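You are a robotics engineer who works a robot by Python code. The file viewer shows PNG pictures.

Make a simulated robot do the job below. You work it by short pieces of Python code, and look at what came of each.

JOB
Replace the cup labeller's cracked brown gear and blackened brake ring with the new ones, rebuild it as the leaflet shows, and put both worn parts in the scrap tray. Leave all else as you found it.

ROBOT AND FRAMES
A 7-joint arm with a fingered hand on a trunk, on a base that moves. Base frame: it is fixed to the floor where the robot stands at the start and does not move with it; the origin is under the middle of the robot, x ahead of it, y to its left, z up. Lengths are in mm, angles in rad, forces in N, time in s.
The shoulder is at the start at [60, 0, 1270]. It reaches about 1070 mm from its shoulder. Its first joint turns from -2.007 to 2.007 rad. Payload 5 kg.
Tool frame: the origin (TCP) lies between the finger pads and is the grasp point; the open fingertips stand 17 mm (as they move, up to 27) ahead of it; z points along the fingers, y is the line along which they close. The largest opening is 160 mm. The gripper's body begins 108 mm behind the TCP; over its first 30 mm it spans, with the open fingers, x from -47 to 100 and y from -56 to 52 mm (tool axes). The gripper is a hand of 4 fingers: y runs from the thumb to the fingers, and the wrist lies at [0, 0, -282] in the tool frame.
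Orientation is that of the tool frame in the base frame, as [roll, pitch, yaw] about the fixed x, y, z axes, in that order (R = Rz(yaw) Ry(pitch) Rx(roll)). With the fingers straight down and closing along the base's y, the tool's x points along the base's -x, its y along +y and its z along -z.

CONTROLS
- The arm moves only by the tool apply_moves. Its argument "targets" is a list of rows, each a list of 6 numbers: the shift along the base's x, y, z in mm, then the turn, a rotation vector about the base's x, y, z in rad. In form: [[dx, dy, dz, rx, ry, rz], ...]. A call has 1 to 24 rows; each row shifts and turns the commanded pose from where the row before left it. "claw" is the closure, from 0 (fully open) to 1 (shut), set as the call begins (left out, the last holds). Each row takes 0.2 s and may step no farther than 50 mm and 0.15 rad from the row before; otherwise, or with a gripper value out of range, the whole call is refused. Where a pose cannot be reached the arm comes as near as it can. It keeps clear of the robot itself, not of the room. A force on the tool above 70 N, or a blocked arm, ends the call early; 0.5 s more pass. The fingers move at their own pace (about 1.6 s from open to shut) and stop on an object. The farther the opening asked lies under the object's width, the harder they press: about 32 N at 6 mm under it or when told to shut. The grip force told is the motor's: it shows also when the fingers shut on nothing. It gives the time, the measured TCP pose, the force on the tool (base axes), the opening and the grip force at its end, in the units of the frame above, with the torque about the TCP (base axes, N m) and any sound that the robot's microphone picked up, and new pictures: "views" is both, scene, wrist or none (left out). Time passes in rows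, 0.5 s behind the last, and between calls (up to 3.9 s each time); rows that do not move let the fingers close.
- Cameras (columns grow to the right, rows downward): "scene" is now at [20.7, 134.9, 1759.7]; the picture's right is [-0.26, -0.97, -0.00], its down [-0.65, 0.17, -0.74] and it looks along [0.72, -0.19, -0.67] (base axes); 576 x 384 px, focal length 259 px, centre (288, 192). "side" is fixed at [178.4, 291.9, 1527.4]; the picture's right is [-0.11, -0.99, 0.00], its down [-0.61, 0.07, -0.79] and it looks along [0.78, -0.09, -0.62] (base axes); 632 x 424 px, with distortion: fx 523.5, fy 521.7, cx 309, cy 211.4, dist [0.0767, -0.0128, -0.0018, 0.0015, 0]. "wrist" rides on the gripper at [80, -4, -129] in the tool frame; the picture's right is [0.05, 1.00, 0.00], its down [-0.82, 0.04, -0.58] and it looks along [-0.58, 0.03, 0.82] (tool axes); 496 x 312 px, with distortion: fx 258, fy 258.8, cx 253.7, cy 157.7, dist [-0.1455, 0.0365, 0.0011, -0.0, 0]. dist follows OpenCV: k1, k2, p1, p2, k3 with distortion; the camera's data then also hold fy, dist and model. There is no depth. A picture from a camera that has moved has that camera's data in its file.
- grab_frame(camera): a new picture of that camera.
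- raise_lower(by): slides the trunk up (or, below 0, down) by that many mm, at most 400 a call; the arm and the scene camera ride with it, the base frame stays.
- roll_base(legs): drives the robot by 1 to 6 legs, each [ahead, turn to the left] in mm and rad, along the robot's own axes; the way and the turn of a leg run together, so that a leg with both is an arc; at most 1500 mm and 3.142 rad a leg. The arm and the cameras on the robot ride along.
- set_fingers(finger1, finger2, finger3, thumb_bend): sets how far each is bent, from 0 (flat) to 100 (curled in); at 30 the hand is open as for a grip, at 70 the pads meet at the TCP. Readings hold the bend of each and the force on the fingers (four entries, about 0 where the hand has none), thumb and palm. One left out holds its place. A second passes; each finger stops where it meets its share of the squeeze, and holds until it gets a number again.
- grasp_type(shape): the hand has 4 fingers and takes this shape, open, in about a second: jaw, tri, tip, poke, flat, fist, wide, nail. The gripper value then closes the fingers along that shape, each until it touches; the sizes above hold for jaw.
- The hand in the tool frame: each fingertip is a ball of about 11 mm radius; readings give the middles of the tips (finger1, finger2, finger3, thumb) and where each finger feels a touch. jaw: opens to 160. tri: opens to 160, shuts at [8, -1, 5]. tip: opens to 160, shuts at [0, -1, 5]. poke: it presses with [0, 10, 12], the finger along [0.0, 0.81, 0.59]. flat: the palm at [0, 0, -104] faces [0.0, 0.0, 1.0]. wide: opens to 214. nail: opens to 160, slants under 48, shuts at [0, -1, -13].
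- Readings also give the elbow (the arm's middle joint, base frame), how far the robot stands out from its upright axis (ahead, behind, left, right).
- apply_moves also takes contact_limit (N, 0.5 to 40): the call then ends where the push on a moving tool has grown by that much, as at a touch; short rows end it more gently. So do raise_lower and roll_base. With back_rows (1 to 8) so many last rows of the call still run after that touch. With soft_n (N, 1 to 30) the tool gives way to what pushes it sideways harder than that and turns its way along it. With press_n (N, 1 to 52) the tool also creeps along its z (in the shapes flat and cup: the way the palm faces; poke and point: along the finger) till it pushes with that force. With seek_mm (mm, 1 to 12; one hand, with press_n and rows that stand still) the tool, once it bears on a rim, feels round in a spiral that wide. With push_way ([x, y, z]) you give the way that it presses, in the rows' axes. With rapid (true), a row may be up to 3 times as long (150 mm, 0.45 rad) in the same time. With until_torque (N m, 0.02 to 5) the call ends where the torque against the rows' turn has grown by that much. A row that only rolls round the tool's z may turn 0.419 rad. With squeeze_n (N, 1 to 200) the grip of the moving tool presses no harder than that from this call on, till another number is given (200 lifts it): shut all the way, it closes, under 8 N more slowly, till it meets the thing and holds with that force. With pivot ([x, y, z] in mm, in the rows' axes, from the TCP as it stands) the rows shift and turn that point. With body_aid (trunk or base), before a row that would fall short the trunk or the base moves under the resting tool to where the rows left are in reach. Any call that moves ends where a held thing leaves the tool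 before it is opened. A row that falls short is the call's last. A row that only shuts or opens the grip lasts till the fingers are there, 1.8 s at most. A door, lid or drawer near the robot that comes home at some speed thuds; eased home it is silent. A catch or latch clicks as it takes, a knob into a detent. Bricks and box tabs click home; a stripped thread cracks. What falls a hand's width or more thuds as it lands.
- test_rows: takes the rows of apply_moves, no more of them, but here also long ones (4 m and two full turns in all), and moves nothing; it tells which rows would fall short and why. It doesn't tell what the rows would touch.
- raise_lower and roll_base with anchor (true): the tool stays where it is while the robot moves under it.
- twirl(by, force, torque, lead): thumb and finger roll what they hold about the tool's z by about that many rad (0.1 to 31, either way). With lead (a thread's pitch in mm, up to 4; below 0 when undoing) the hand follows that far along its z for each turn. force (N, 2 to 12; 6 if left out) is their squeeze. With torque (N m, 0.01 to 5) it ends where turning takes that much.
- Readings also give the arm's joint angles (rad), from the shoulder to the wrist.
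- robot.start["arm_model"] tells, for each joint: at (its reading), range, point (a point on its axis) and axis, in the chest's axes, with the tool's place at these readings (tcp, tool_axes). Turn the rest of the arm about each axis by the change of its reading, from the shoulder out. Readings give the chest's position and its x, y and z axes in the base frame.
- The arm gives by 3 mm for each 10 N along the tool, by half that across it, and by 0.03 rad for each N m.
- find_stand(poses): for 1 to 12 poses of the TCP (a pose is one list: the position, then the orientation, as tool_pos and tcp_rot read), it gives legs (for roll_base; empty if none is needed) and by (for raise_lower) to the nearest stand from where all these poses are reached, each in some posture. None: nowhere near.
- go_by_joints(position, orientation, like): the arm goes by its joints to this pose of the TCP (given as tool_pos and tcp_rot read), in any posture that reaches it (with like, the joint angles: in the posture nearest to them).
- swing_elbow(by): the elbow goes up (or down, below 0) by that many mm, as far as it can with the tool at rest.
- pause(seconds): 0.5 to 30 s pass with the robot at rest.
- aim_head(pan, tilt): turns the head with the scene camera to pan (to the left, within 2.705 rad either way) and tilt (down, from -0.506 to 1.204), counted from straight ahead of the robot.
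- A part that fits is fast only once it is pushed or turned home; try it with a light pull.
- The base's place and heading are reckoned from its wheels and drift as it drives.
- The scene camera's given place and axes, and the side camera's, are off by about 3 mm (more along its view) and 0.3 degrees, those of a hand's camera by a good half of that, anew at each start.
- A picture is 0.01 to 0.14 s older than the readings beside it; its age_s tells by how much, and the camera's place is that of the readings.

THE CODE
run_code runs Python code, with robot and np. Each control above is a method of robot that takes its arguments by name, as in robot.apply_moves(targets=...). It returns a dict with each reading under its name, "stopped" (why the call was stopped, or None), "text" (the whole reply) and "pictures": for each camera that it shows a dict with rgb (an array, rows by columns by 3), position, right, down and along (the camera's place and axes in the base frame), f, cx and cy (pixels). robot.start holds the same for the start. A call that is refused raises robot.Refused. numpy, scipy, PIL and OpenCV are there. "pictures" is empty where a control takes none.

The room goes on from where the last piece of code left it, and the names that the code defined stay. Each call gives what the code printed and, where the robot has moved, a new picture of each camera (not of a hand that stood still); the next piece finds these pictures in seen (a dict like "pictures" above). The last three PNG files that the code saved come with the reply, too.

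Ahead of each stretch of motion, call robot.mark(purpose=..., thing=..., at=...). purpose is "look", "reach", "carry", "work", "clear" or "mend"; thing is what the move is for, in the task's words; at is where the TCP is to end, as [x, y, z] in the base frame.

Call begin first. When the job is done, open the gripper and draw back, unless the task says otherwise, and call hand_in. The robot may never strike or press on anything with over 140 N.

Request:
begin()

```text
The code runs in /workdir/runs/start0.
time_s: 0.0
tool_pos: [388.7, -337.9, 916.6]
tcp_rot: [3.141, 0.0, -3.142]
force: [-0.2, 0.6, -0.4]
moment: [-0.01, -0.01, 0.0]
finger_gap: 160.0
finger_force: 0.0
shape: jaw
bend: [30.0, 30.0, 30.0, 30.0]
finger forces: [0.1, 0.0, 0.0, 0.0, 0.1, 0.0]
fingertips: [[30.0, 89.8, 6.7], [1.1, 90.6, 6.9], [-30.0, 89.7, 7.1], [0.1, -92.4, 4.1]]
joint angles: [0.993, 0.705, 0.223, 2.037, -0.475, 0.504, -2.204]
elbow: [218.7, -229.4, 1538.5]
trunk travel left (down, up): [-879.0, 111.0]
robot x, y, heading: [2.2, -0.5, 0.004]
stands out: [454.0, 302.0, 345.0, 446.0]
chest position: [0.8, 1.1, 1269.1]
chest axes: [[1.0, 0.0, 0.0], [0.0, 1.0, 0.0001], [0.0, -0.0001, 1.0]]
head pan, tilt: [-0.26, 0.737]
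at 0 s; pictures: scene, wrist, side
```

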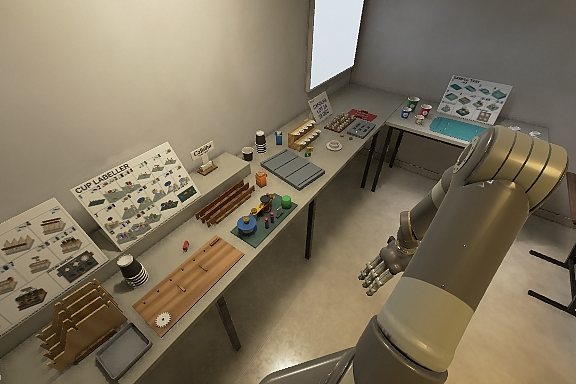

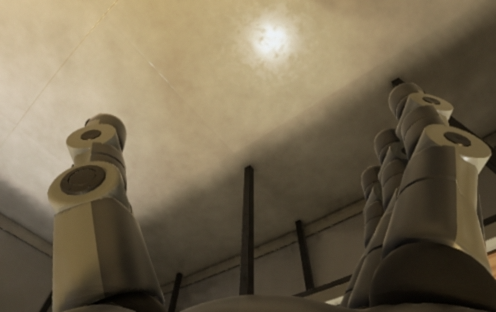

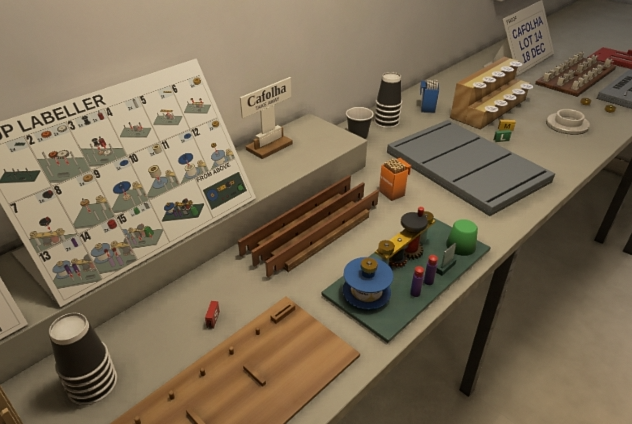

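```python
from PIL import Image
import cv2, os, json
print(robot.start.keys())
print(robot.start['arm_model'])
P=robot.start['pictures']
for k,v in P.items():
    print(k,{a:(b if a!='rgb' else b.shape) for a,b in v.items()})
def crop(img,box,s,name):
    im=Image.fromarray(img).crop(box); im=im.resize((int(im.width*s),int(im.height*s)),Image.LANCZOS); im.save(name)
crop(P['side']['rgb'],(0,50,270,320),4.5,'leaf.png')
crop(P['side']['rgb'],(310,180,510,350),6,'mach.png')
crop(P['scene']['rgb'],(0,0,576,384),2.5,'scene.png')
```

```text
dict_keys(['stopped', 'text', 'time_s', 'tool_pos', 'tcp_rot', 'force', 'moment', 'finger_gap', 'finger_force', 'shape', 'bend', 'finger forces', 'fingertips', 'joint angles', 'elbow', 'trunk travel left (down, up)', 'robot x, y, heading', 'stands out', 'chest position', 'chest axes', 'head pan, tilt', 'pictures', 'arm_model'])
{'at': [0.99327, 0.70511, 0.22358, 2.03645, -0.47421, 0.50405, -2.20487], 'range': [[-1.95477, 1.95477], [-0.31416, 2.70526], [-2.56563, 2.56563], [0.03491, 2.56563], [-2.86234, 2.86234], [-2.86234, 2.86234], [-3.00197, 3.00197]], 'point': [[60.0, 0.1, -99.9], [60.0, 0.1, 0.1], [101.0, -62.9, 88.5], [220.2, -229.8, 269.7], [289.7, -283.5, 171.4], [388.4, -338.0, -71.0], [388.5, -338.0, -141.0]], 'axis': [[0.0, -0.0001, -1.0], [0.8378, 0.5459, 0.0], [0.3538, -0.5429, 0.7616], [0.7248, 0.6739, 0.1437], [0.3694, -0.204, -0.9066], [0.5131, 0.6979, -0.4996], [0.0006, 0.0003, -1.0]], 'slides': [False, False, False, False, False, False, False], 'tcp': [388.6, -337.9, -352.7], 'tool_axes': [[-1.0, -0.0002, -0.0006], [-0.0002, 1.0, 0.0003], [0.0006, 0.0003, -1.0]]}
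scene {'position': array([  20.7,  134.9, 1759.7]), 'right': array([-2.570e-01, -9.664e-01, -1.000e-04]), 'down': array([-0.6492,  0.1727, -0.7408]), 'along': array([ 0.7159, -0.1903, -0.6718]), 'f': 258.6, 'cx': 288.0, 'cy': 192.0, 'age_s': 0.112, 'rgb': (384, 576, 3)}
wrist {'position': array([ 308. , -342. , 1046.4]), 'right': array([-5.230e-02,  9.987e-01, -2.000e-04]), 'down': array([0.815 , 0.0428, 0.5779]), 'along': array([ 0.5771,  0.03  , -0.8161]), 'f': 258.0, 'cx': 253.7, 'cy': 157.7, 'fy': 258.8, 'dist': array([-0.1455,  0.0365,  0.0011, -0.    ,  0.    ]), 'model': 'radial', 'age_s': 0.107, 'rgb': (312, 496, 3)}
side {'position': array([ 178.4,  291.9, 1527.4]), 'right': array([-0.1096, -0.994 ,  0.    ]), 'down': array([-0.6117,  0.0674, -0.7882]), 'along': array([ 0.7835, -0.0864, -0.6154]), 'f': 523.5, 'cx': 309.0, 'cy': 211.4, 'fy': 521.7, 'dist': array([ 0.0767, -0.0128, -0.0018,  0.0015,  0.    ]), 'model': 'radial', 'age_s': 0.11, 'rgb': (424, 632, 3)}
at 0 s; pictures: leaf.png, mach.png, scene.png
```

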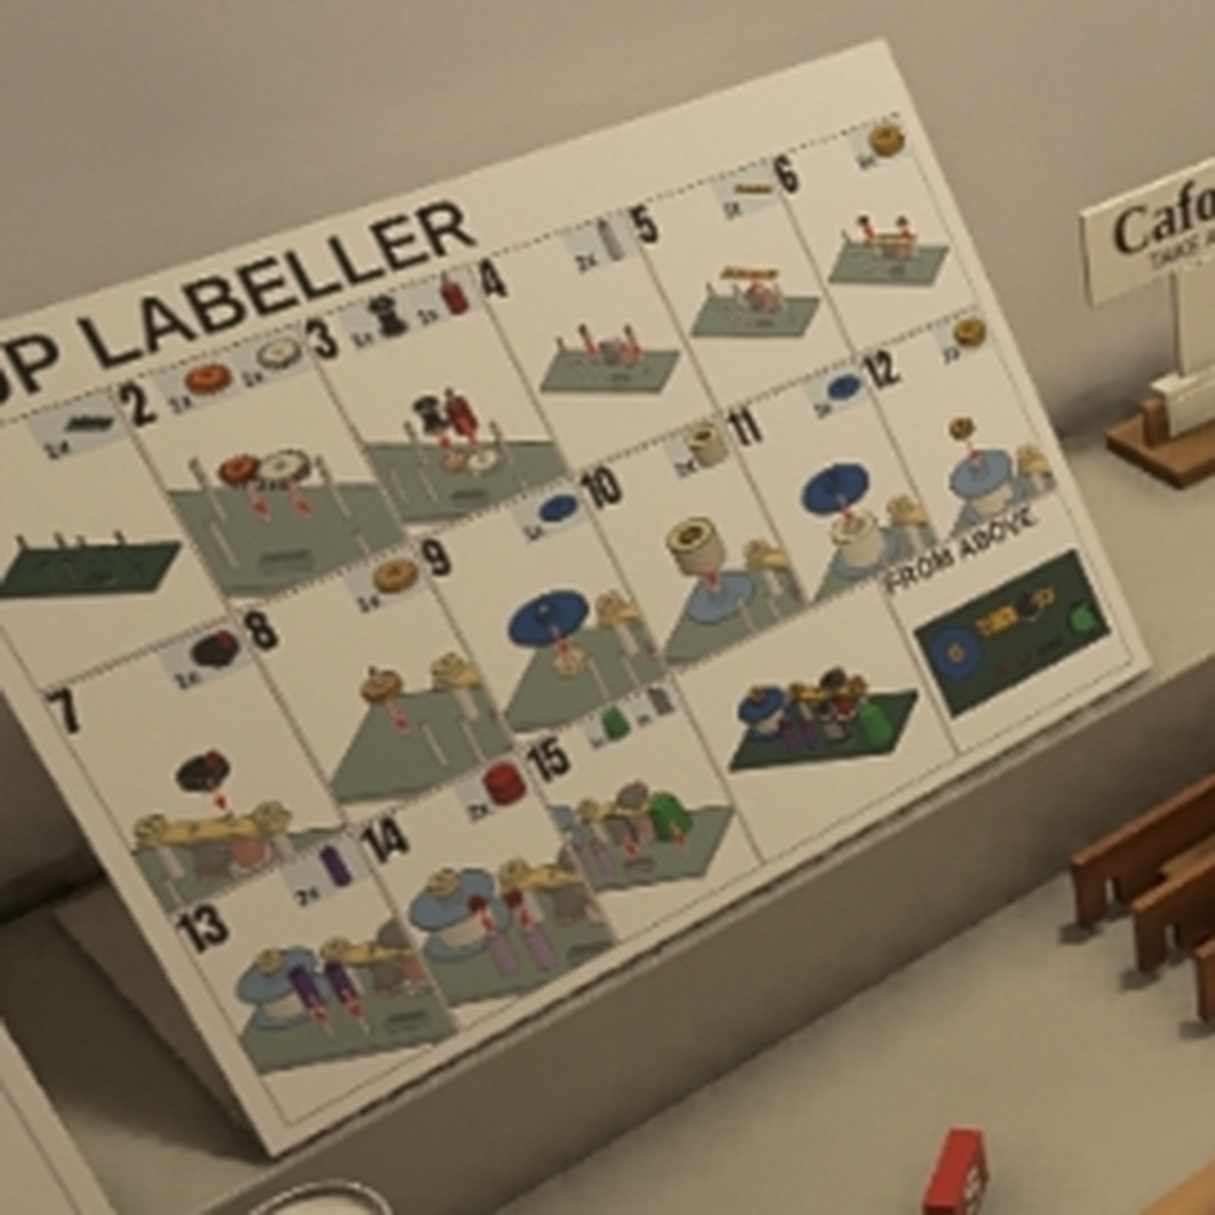

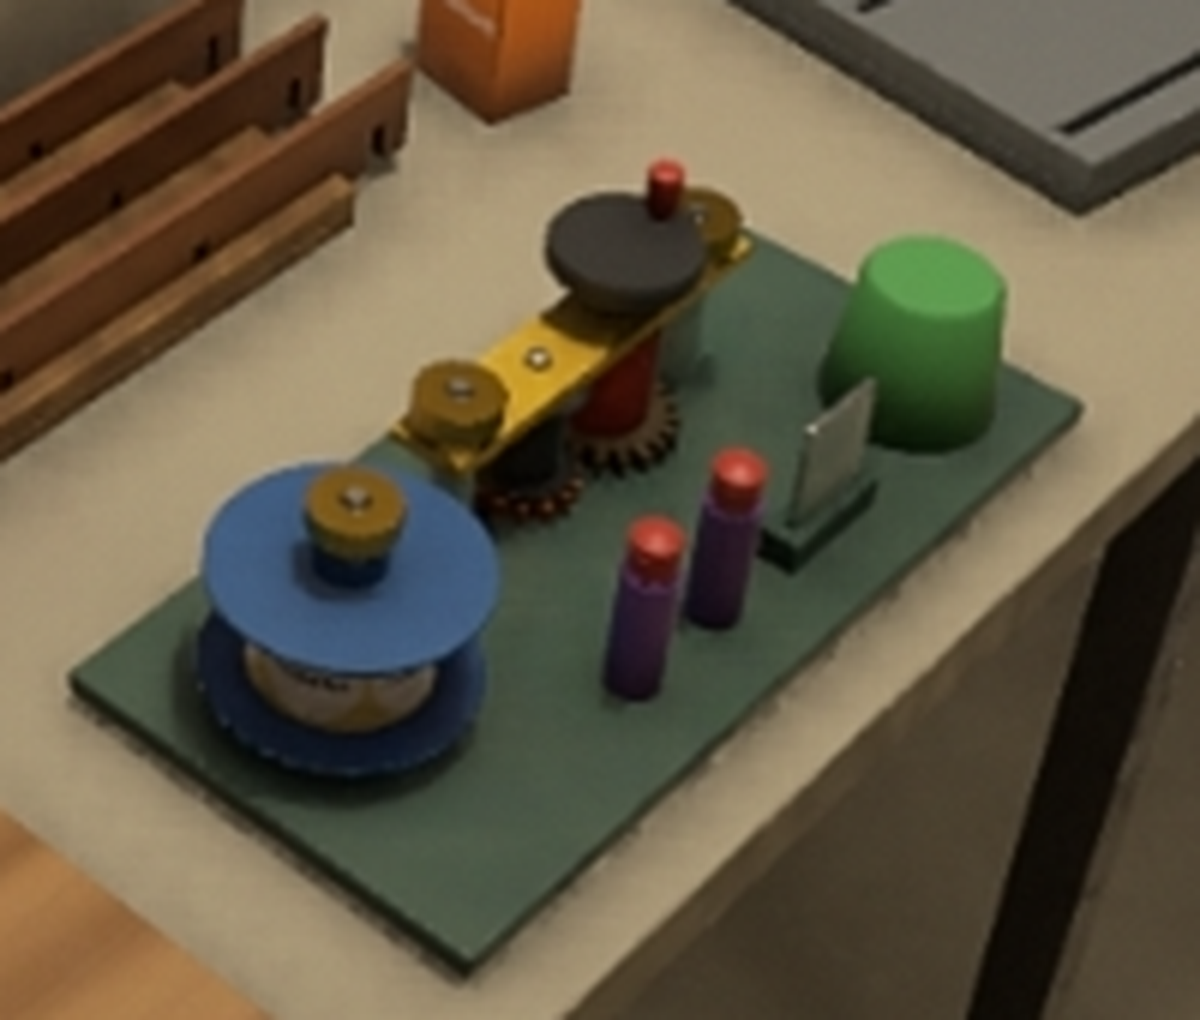

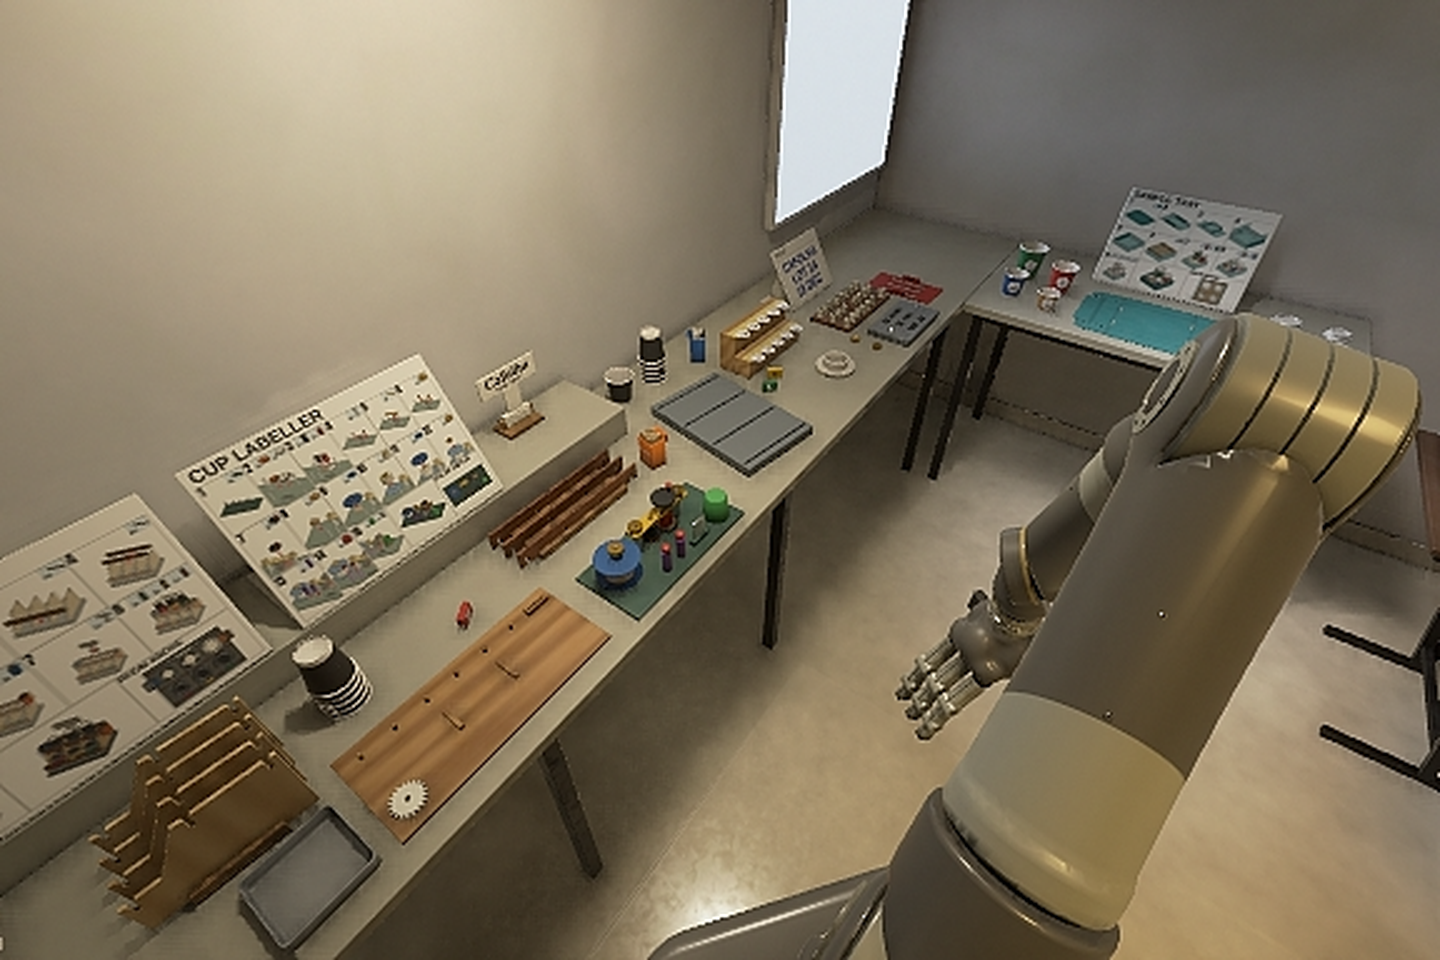

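```python
def avg(cam,n=8):
    fr=[robot.grab_frame(camera=cam)['pictures'][cam] for i in range(n)]
    p=dict(fr[-1]); p['rgb']=np.clip(np.mean([f['rgb'].astype(float) for f in fr],0)+0.5,0,255).astype(np.uint8)
    return p,fr
S0,fr=avg('side',12)
print(np.std([f['rgb'].astype(float) for f in fr],0).mean())
C0,fr2=avg('scene',8)
print(np.std([f['rgb'].astype(float) for f in fr2],0).mean())
def Kd(p):
    K=np.array([[p['f'],0,p['cx']],[0,p.get('fy',p['f']),p['cy']],[0,0,1.]])
    return K,np.array(p.get('dist',np.zeros(5)),float)
def Rc(p):
    R=np.array([p['right'],p['down'],p['along']],float).T
    u,s,vt=np.linalg.svd(R); return u@vt
def ray(p,uv):
    K,d=Kd(p)
    x=cv2.undistortPointsIter(np.array([[uv]],float),K,d,None,None,(3,50,1e-9))[0,0]
    r=Rc(p)@np.array([x[0],x[1],1.]); return r/np.linalg.norm(r)
def onz(p,uv,z):
    r=ray(p,uv); o=np.array(p['position'],float); return o+r*(z-o[2])/r[2]
def proj(p,X):
    K,d=Kd(p); X=np.atleast_2d(np.array(X,float))
    Xc=(X-np.array(p['position']))@Rc(p)
    return cv2.projectPoints(Xc,np.zeros(3),np.zeros(3),K,d)[0][:,0,:]
def tri(obs):
    A=np.zeros((3,3));b=np.zeros(3)
    for p,uv in obs:
        r=ray(p,uv);M=np.eye(3)-np.outer(r,r);A+=M;b+=M@np.array(p['position'])
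    X=np.linalg.solve(A,b)
    return X,[np.round(proj(p,X)[0]-np.array(uv),2) for p,uv in obs]
from PIL import ImageDraw
def zoom(p,box,s,name,grid=10,pts=None,gain=1.0,gamma=1.0):
    img=p['rgb'] if isinstance(p,dict) else p
    x0,y0,x1,y1=box
    a=img.astype(np.float32)
    W=int((x1-x0)*s);H=int((y1-y0)*s)
    M=np.array([[1/s,0,x0],[0,1/s,y0]])
    o=cv2.warpAffine(a,M,(W,H),flags=cv2.INTER_CUBIC|cv2.WARP_INVERSE_MAP)
    o=255*np.clip(o*gain/255,0,1)**gamma
    im=Image.fromarray(np.clip(o,0,255).astype(np.uint8));d=ImageDraw.Draw(im)
    if grid:
        for x in range(int(np.ceil(x0/grid))*grid,int(x1),grid):
            d.line([((x-x0)*s,0),((x-x0)*s,8)],fill=(255,255,0));d.text(((x-x0)*s+2,8),str(x),fill=(255,255,0))
        for y in range(int(np.ceil(y0/grid))*grid,int(y1),grid):
            d.line([(0,(y-y0)*s),(8,(y-y0)*s)],fill=(255,255,0));d.text((10,(y-y0)*s-4),str(y),fill=(255,255,0))
    if pts is not None:
        for u,v in np.atleast_2d(pts):
            X=(u-x0)*s;Y=(v-y0)*s
            d.ellipse([X-1.5,Y-1.5,X+1.5,Y+1.5],fill=(0,255,255))
    if name: im.save(name)
    return im
zoom(C0,(90,220,260,384),7,'a.png')
zoom(S0,(100,270,380,424),4.5,'b.png')
# rectify leaflet
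src=np.float32([[-27,107],[196,59],[256,198],[60,307]])
dst=np.float32([[0,0],[1500,0],[1500,1100],[0,1100]])
Hm=cv2.getPerspectiveTransform(src,dst)
Image.fromarray(cv2.warpPerspective(S0['rgb'],Hm,(1500,1100),flags=cv2.INTER_CUBIC)).save('c.png')
```

```text
0.7163987551231682
0.6881969740224866
at 0 s; pictures: a.png, b.png, c.png
```

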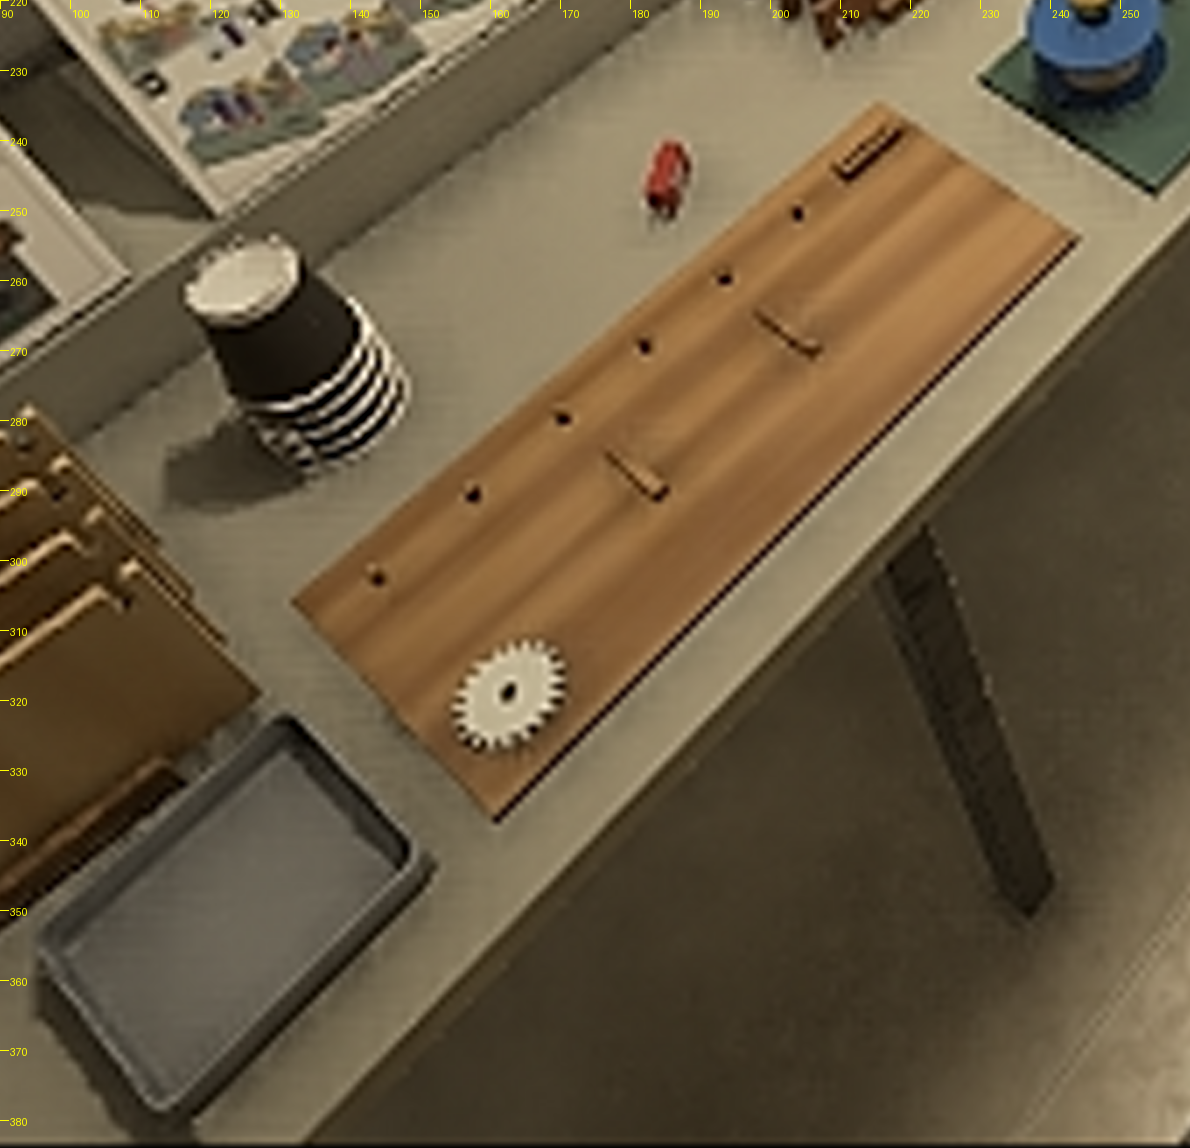

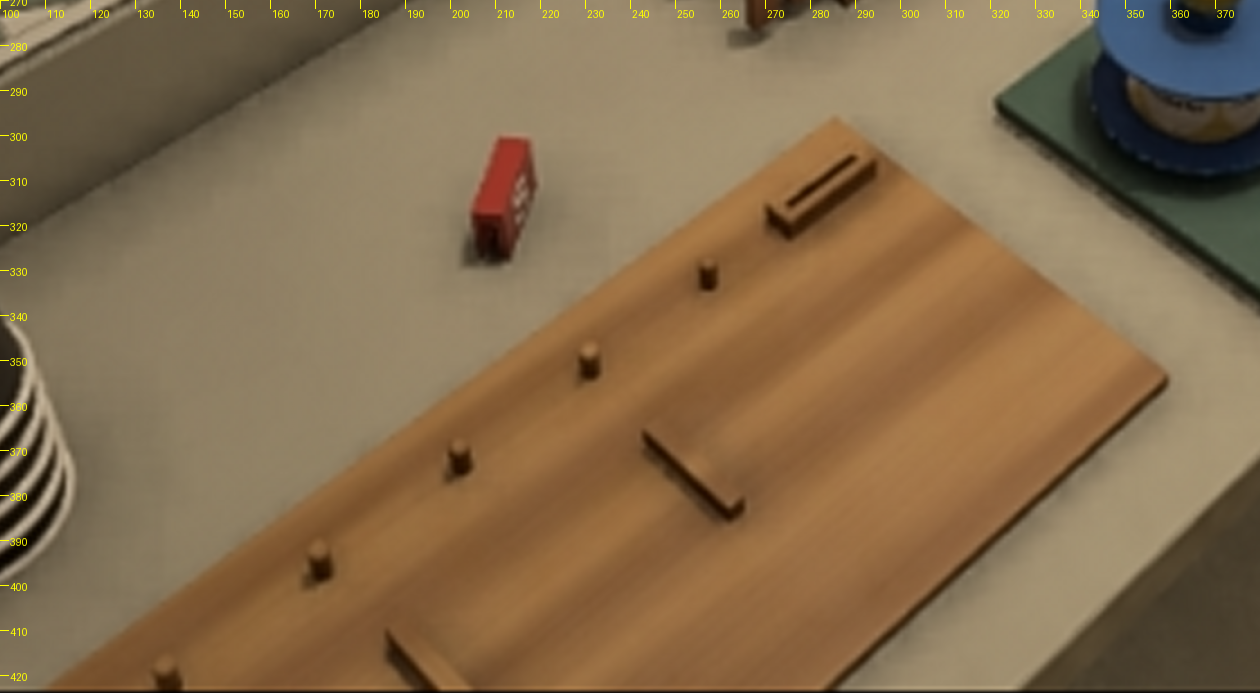

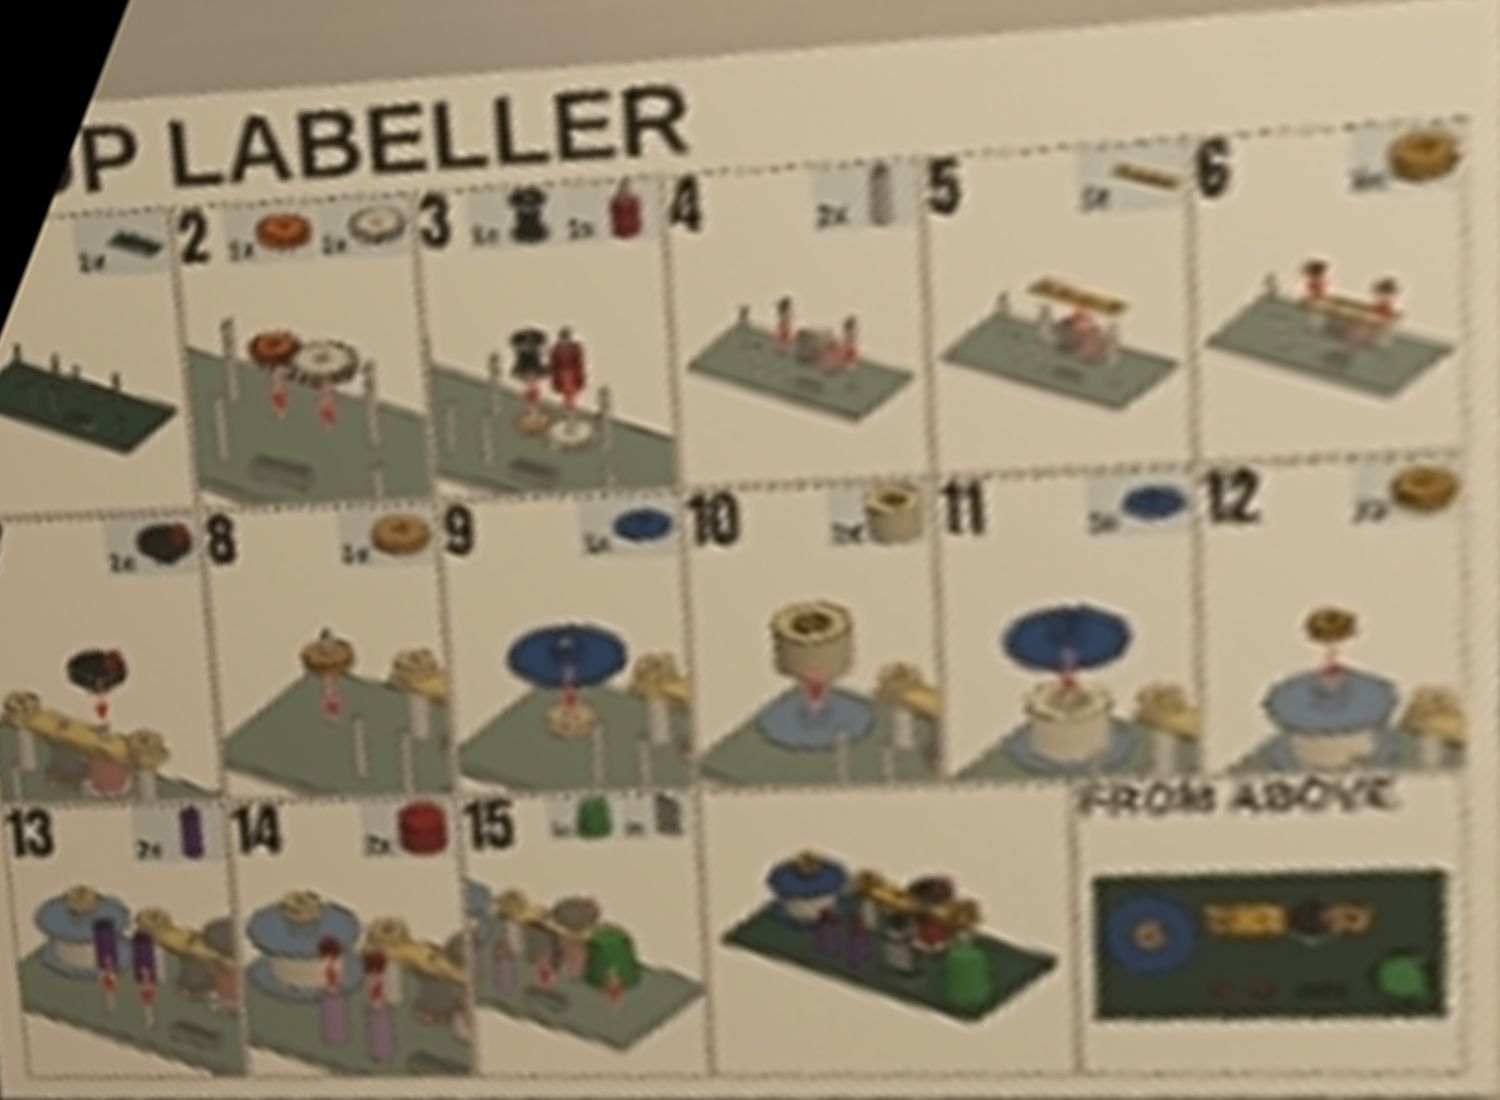

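```python
zoom(C0,(220,180,310,255),14,'a.png',grid=5)
zoom(S0,(315,195,500,350),7,'b.png')
zoom(S0,(440,20,632,180),7,'c.png')
```

```text
at 0 s; pictures: a.png, b.png, c.png
```

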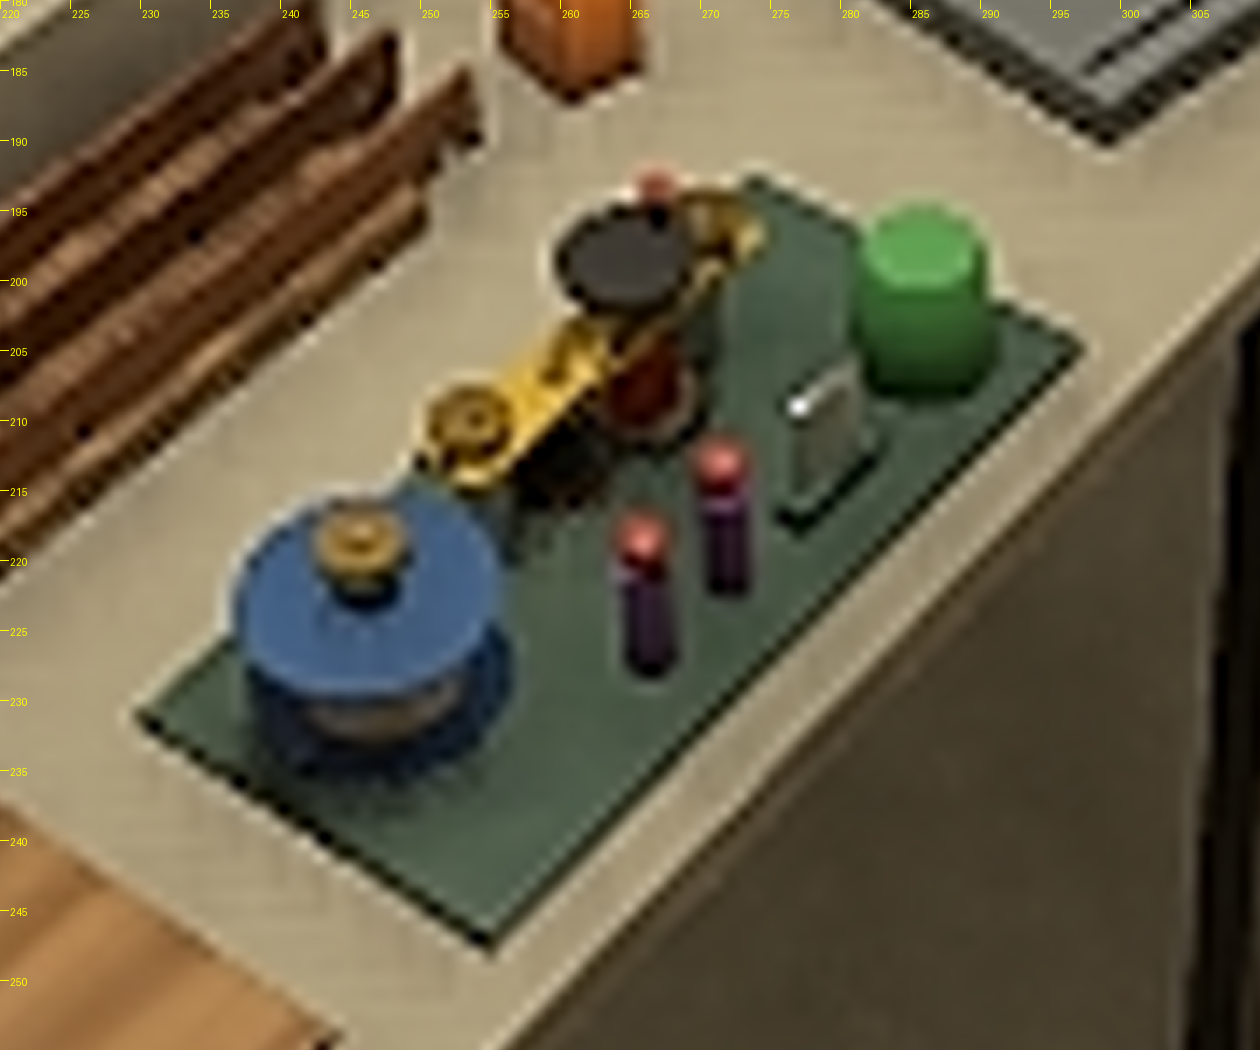

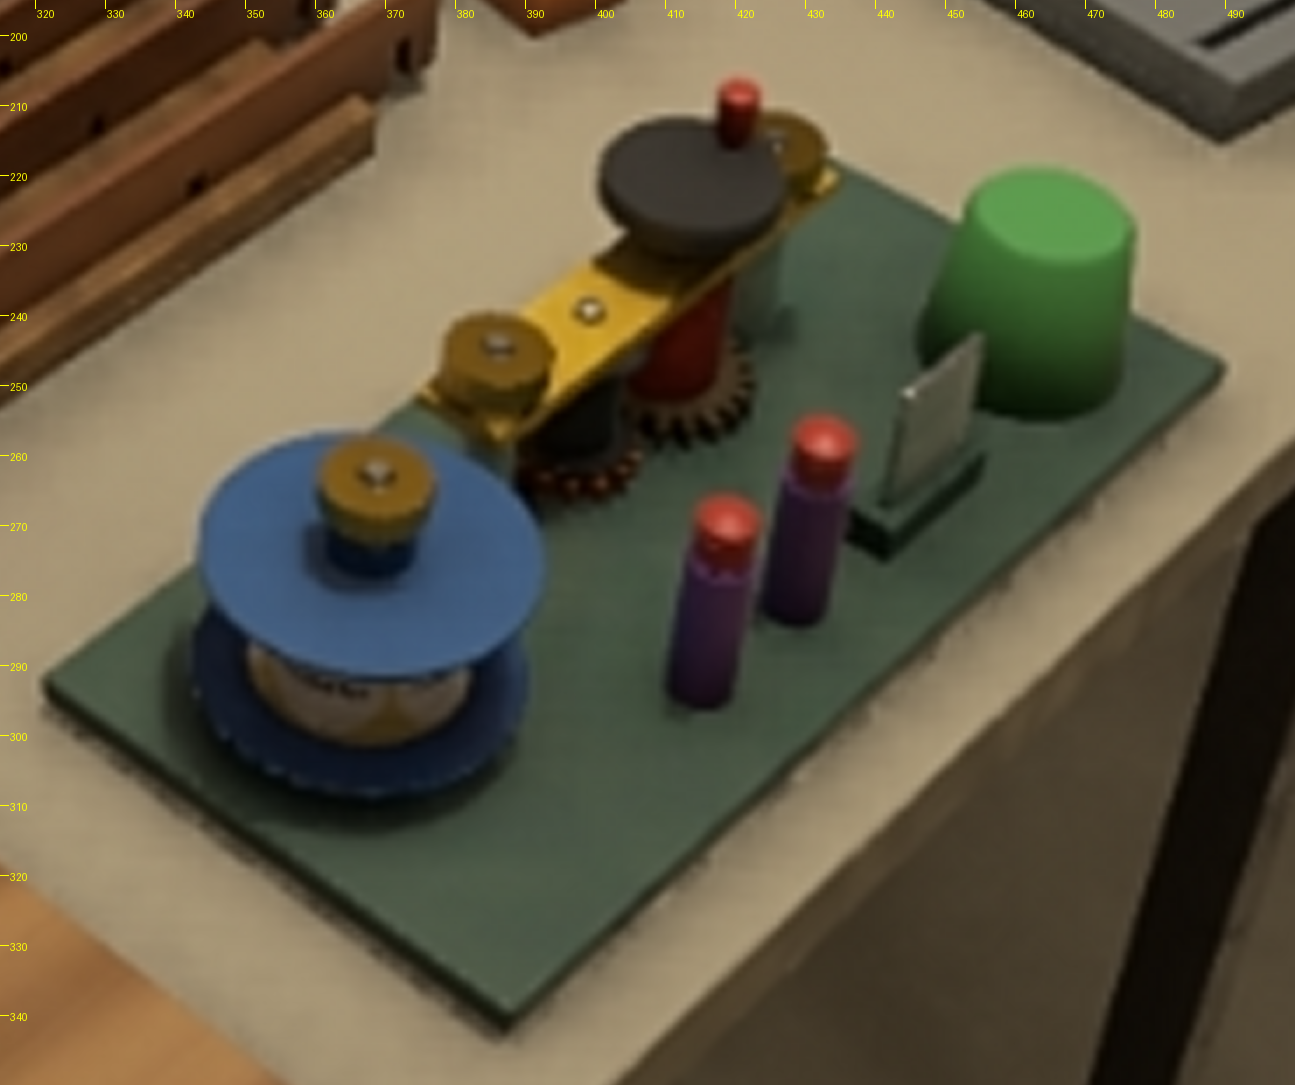

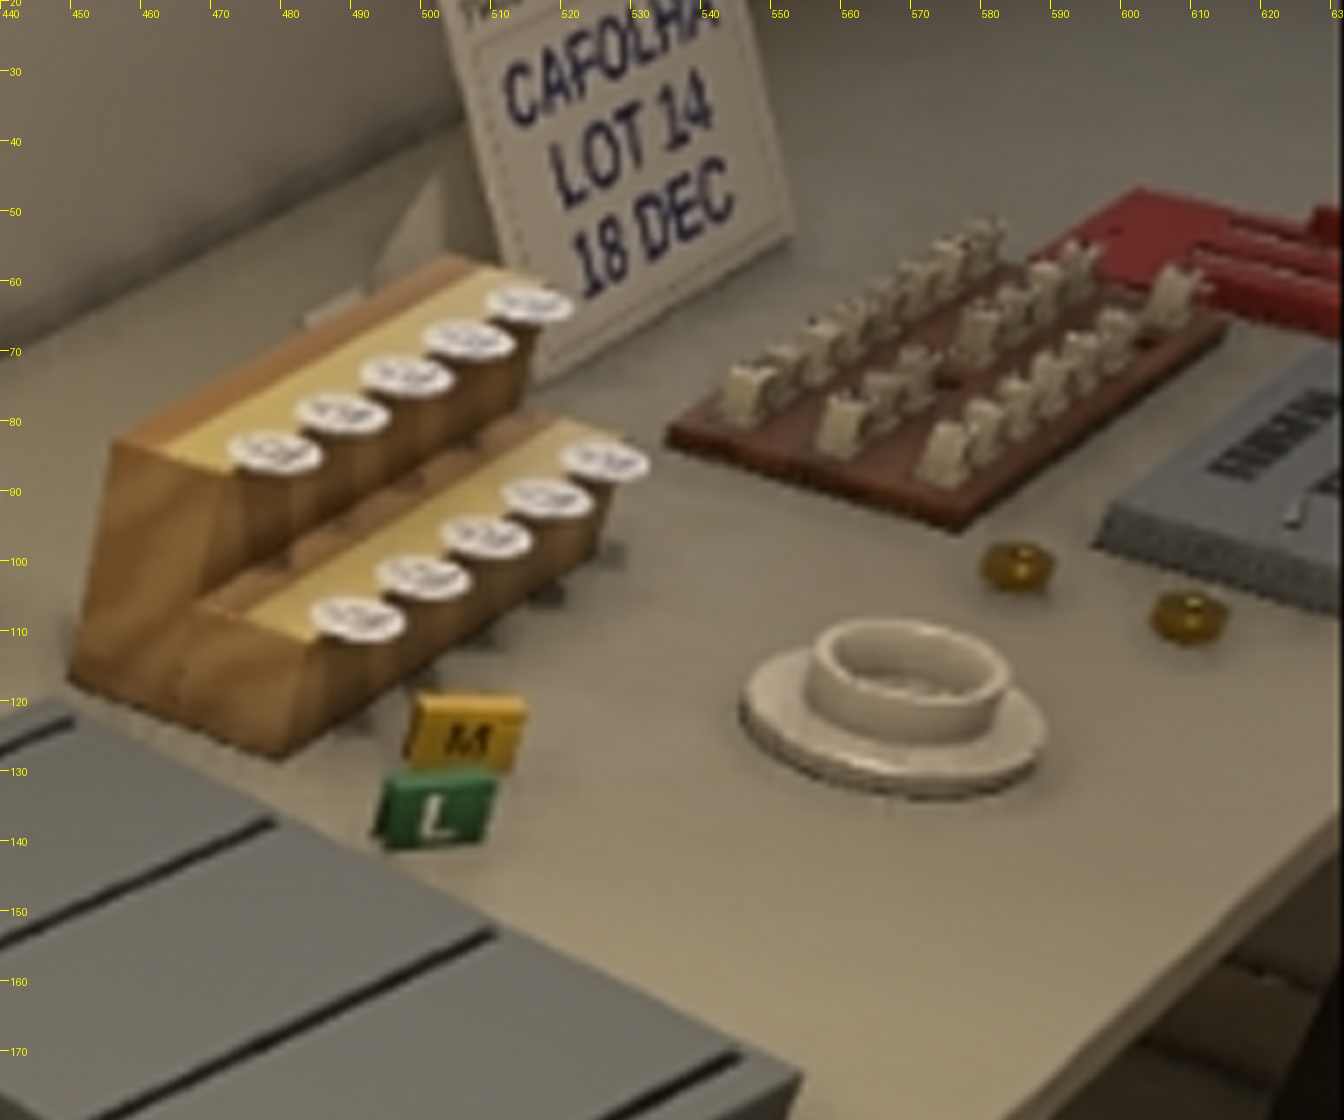

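```python
def cz(x,y): return (220+x/14,180+y/14)
def sz(x,y): return (315+x/7,195+y/7)
pairs={'cornerL':((137,712),(43,680)),'cornerF':((492,938),(507,1012)),'cornerR':((1087,343),(1225,364)),
'nutS':((361,543),(377,478)),'nutA':((470,420),(498,346)),'crank':((625,258),(692,178)),'cap1':((642,535),(727,517)),'cap2':((721,458),(825,437)),'green':((922,250),(1049,213)),'greycorner':((1107,122),(1232,88))}
for k,(a,b) in pairs.items():
    X,r=tri([(C0,cz(*a)),(S0,sz(*b))]);print(k,X.round(1),r)
X,r=tri([(C0,(90+1080/7,220+236/7)),(S0,(100+1168/4.5,270+374/4.5))]);print('board fr',X.round(1),r)
X,r=tri([(C0,(90+880/7,220+100/7)),(S0,(100+836/4.5,270+117/4.5))]);print('board br',X.round(1),r)
```

```text
cornerL [823.6 198.3 832.2] [array([-0.14, -0.3 ]), array([0.28, 0.81])]
cornerF [719.4 100.  815.2] [array([-0.17, -0.6 ]), array([0.38, 1.67])]
cornerR [ 922.  -155.1  818.2] [array([-0.19, -0.43]), array([0.45, 1.15])]
nutS [811.  118.8 906.4] [array([-0.23, -0.47]), array([0.5 , 1.27])]
nutA [861.4  76.6 900.6] [array([-0.26, -0.49]), array([0.57, 1.33])]
crank [912.5  13.8 910.5] [array([-0.17, -0.3 ]), array([0.37, 0.8 ])]
cap1 [810.3  29.7 885.1] [array([-0.17, -0.39]), array([0.39, 1.07])]
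cap2 [834.5  -1.9 887.3] [array([-0.13, -0.29]), array([0.3 , 0.79])]
green [923.2 -93.  879.2] [array([-0.21, -0.41]), array([0.47, 1.09])]
greycorner [1012.7 -188.1  843.9] [array([-0.38, -0.7 ]), array([0.88, 1.85])]
board fr [698.4 151.1 813.4] [array([-0.18, -0.68]), array([0.36, 1.88])]
board br [820.5 262.  832.3] [array([-0.2, -0.4]), array([0.39, 1.08])]
at 0 s; pictures: none, as the robot has not moved
```

```python
th=np.radians(38.6)
def topview(p,o,eu,ev,ur,vr,z,s,name=None,grid=50,gain=1.0):
    us=np.arange(ur[0],ur[1],1/s);vs=np.arange(vr[1],vr[0],-1/s)
    U,V=np.meshgrid(us,vs)
    X=np.stack([o[0]+U*eu[0]+V*ev[0],o[1]+U*eu[1]+V*ev[1],np.full_like(U,z)],-1).reshape(-1,3)
    K,d=Kd(p);Xc=(X-np.array(p['position']))@Rc(p)
    x=Xc[:,0]/Xc[:,2];y=Xc[:,1]/Xc[:,2];r2=x*x+y*y
    f=1+d[0]*r2+d[1]*r2**2+d[4]*r2**3
    xd=x*f+2*d[2]*x*y+d[3]*(r2+2*x*x);yd=y*f+d[2]*(r2+2*y*y)+2*d[3]*x*y
    mu=(K[0,0]*xd+K[0,2]);mv=(K[1,1]*yd+K[1,2]);mu[Xc[:,2]<=0]=-100
    im=cv2.remap(p['rgb'],mu.reshape(U.shape).astype(np.float32),mv.reshape(U.shape).astype(np.float32),cv2.INTER_CUBIC)
    im=Image.fromarray(np.clip(im*float(gain),0,255).astype(np.uint8));dr=ImageDraw.Draw(im)
    if grid:
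        for u in range(int(np.ceil(ur[0]/grid))*grid,int(ur[1]),grid):
            dr.line([((u-ur[0])*s,0),((u-ur[0])*s,8)],fill=(255,255,0));dr.text(((u-ur[0])*s+2,8),str(u),fill=(255,255,0))
        for v in range(int(np.ceil(vr[0]/grid))*grid,int(vr[1]),grid):
            dr.line([(0,(vr[1]-v)*s),(8,(vr[1]-v)*s)],fill=(255,255,0));dr.text((10,(vr[1]-v)*s-4),str(v),fill=(255,255,0))
    if name: im.save(name)
    return im
eu=np.array([np.sin(th),-np.cos(th)]);ev=np.array([np.cos(th),np.sin(th)])
topview(C0,(0,0),eu,ev,(-500,1000),(450,1250),815,1,'a.png')
topview(C0,(0,0),eu,ev,(-250,400),(580,900),815,2.2,'b.png',gain=1.3)
```

```text
at 0 s; pictures: a.png, b.png
```

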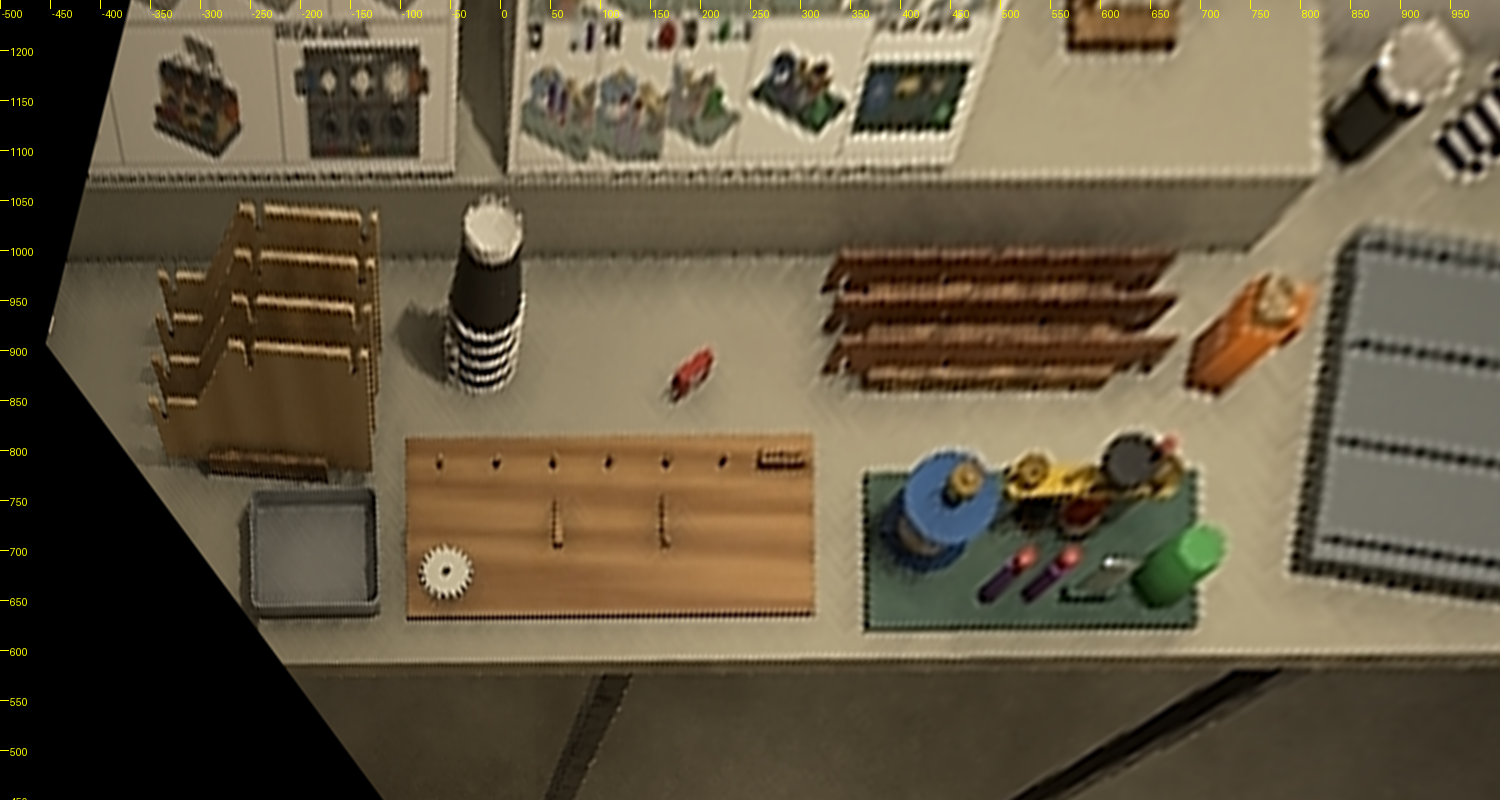

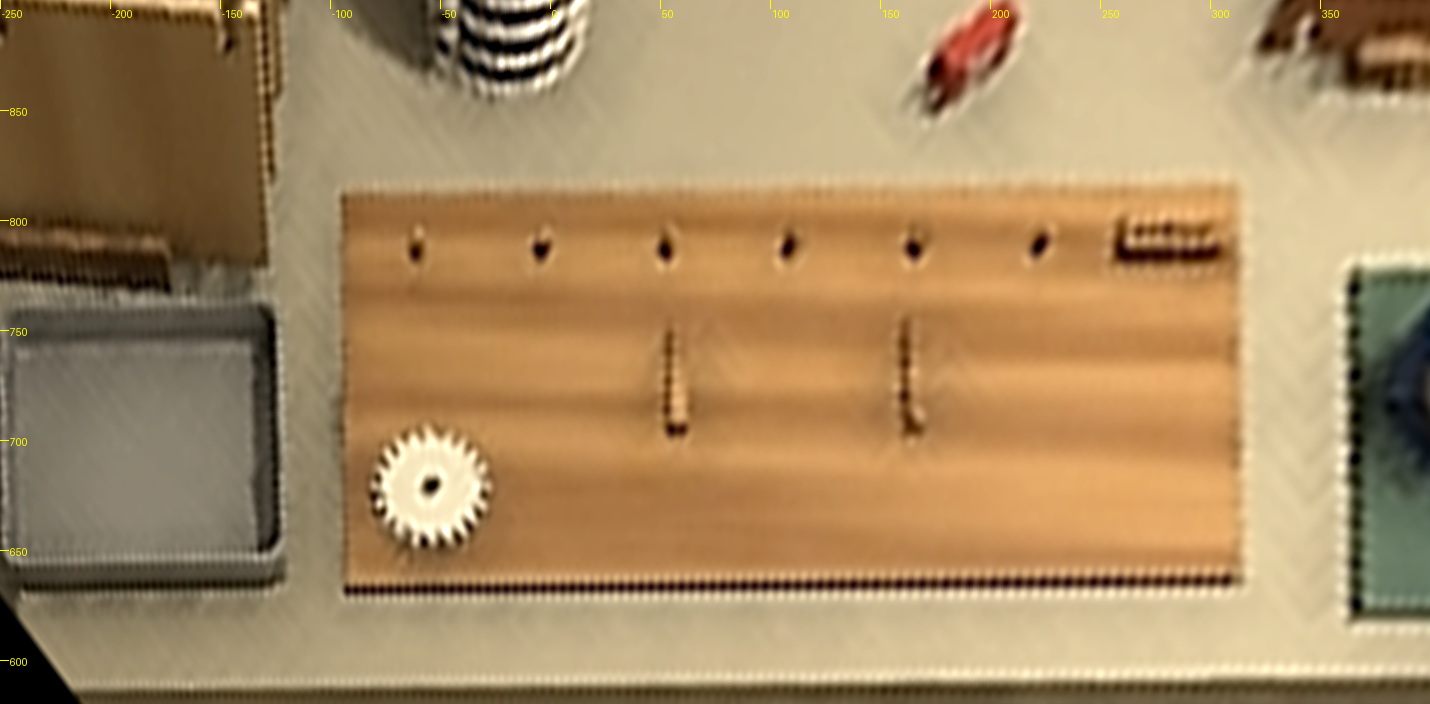

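```python
robot.mark(purpose="look",thing="new brake ring",at=[388.7,-337.9,916.6])
r=robot.aim_head(pan=1.0,tilt=0.8)
print(r['text'])
C1,_=avg('scene',6)
zoom(C1,(0,0,576,384),2.6,'a.png',grid=50)
topview(C1,(0,0),eu,ev,(-1000,500),(450,1250),815,1,'b.png')
```

```text
time_s: 1.8
tool_pos: [388.7, -337.9, 916.6]
tcp_rot: [3.141, 0.0, -3.142]
force: [0.6, 0.4, -0.3]
moment: [-0.04, 0.0, 0.02]
finger_gap: 160.0
finger_force: 0.1
shape: jaw
bend: [30.0, 30.0, 30.0, 30.0]
finger forces: [0.0, 0.0, 0.0, 0.1, 0.0, 0.0]
fingertips: [[30.0, 89.8, 6.7], [1.1, 90.6, 6.9], [-30.0, 89.7, 7.1], [0.1, -92.4, 4.1]]
joint angles: [0.993, 0.705, 0.223, 2.037, -0.475, 0.504, -2.204]
elbow: [218.7, -229.4, 1538.5]
trunk travel left (down, up): [-879.0, 111.0]
robot x, y, heading: [2.2, -0.5, 0.004]
stands out: [454.0, 302.0, 345.0, 446.0]
chest position: [0.9, 1.1, 1269.1]
chest axes: [[1.0, 0.0, 0.0], [0.0, 1.0, 0.0001], [0.0, -0.0001, 1.0]]
head pan, tilt: [1.0, 0.799]
at 2 s; pictures: scene, wrist, side, a.png, b.png
```

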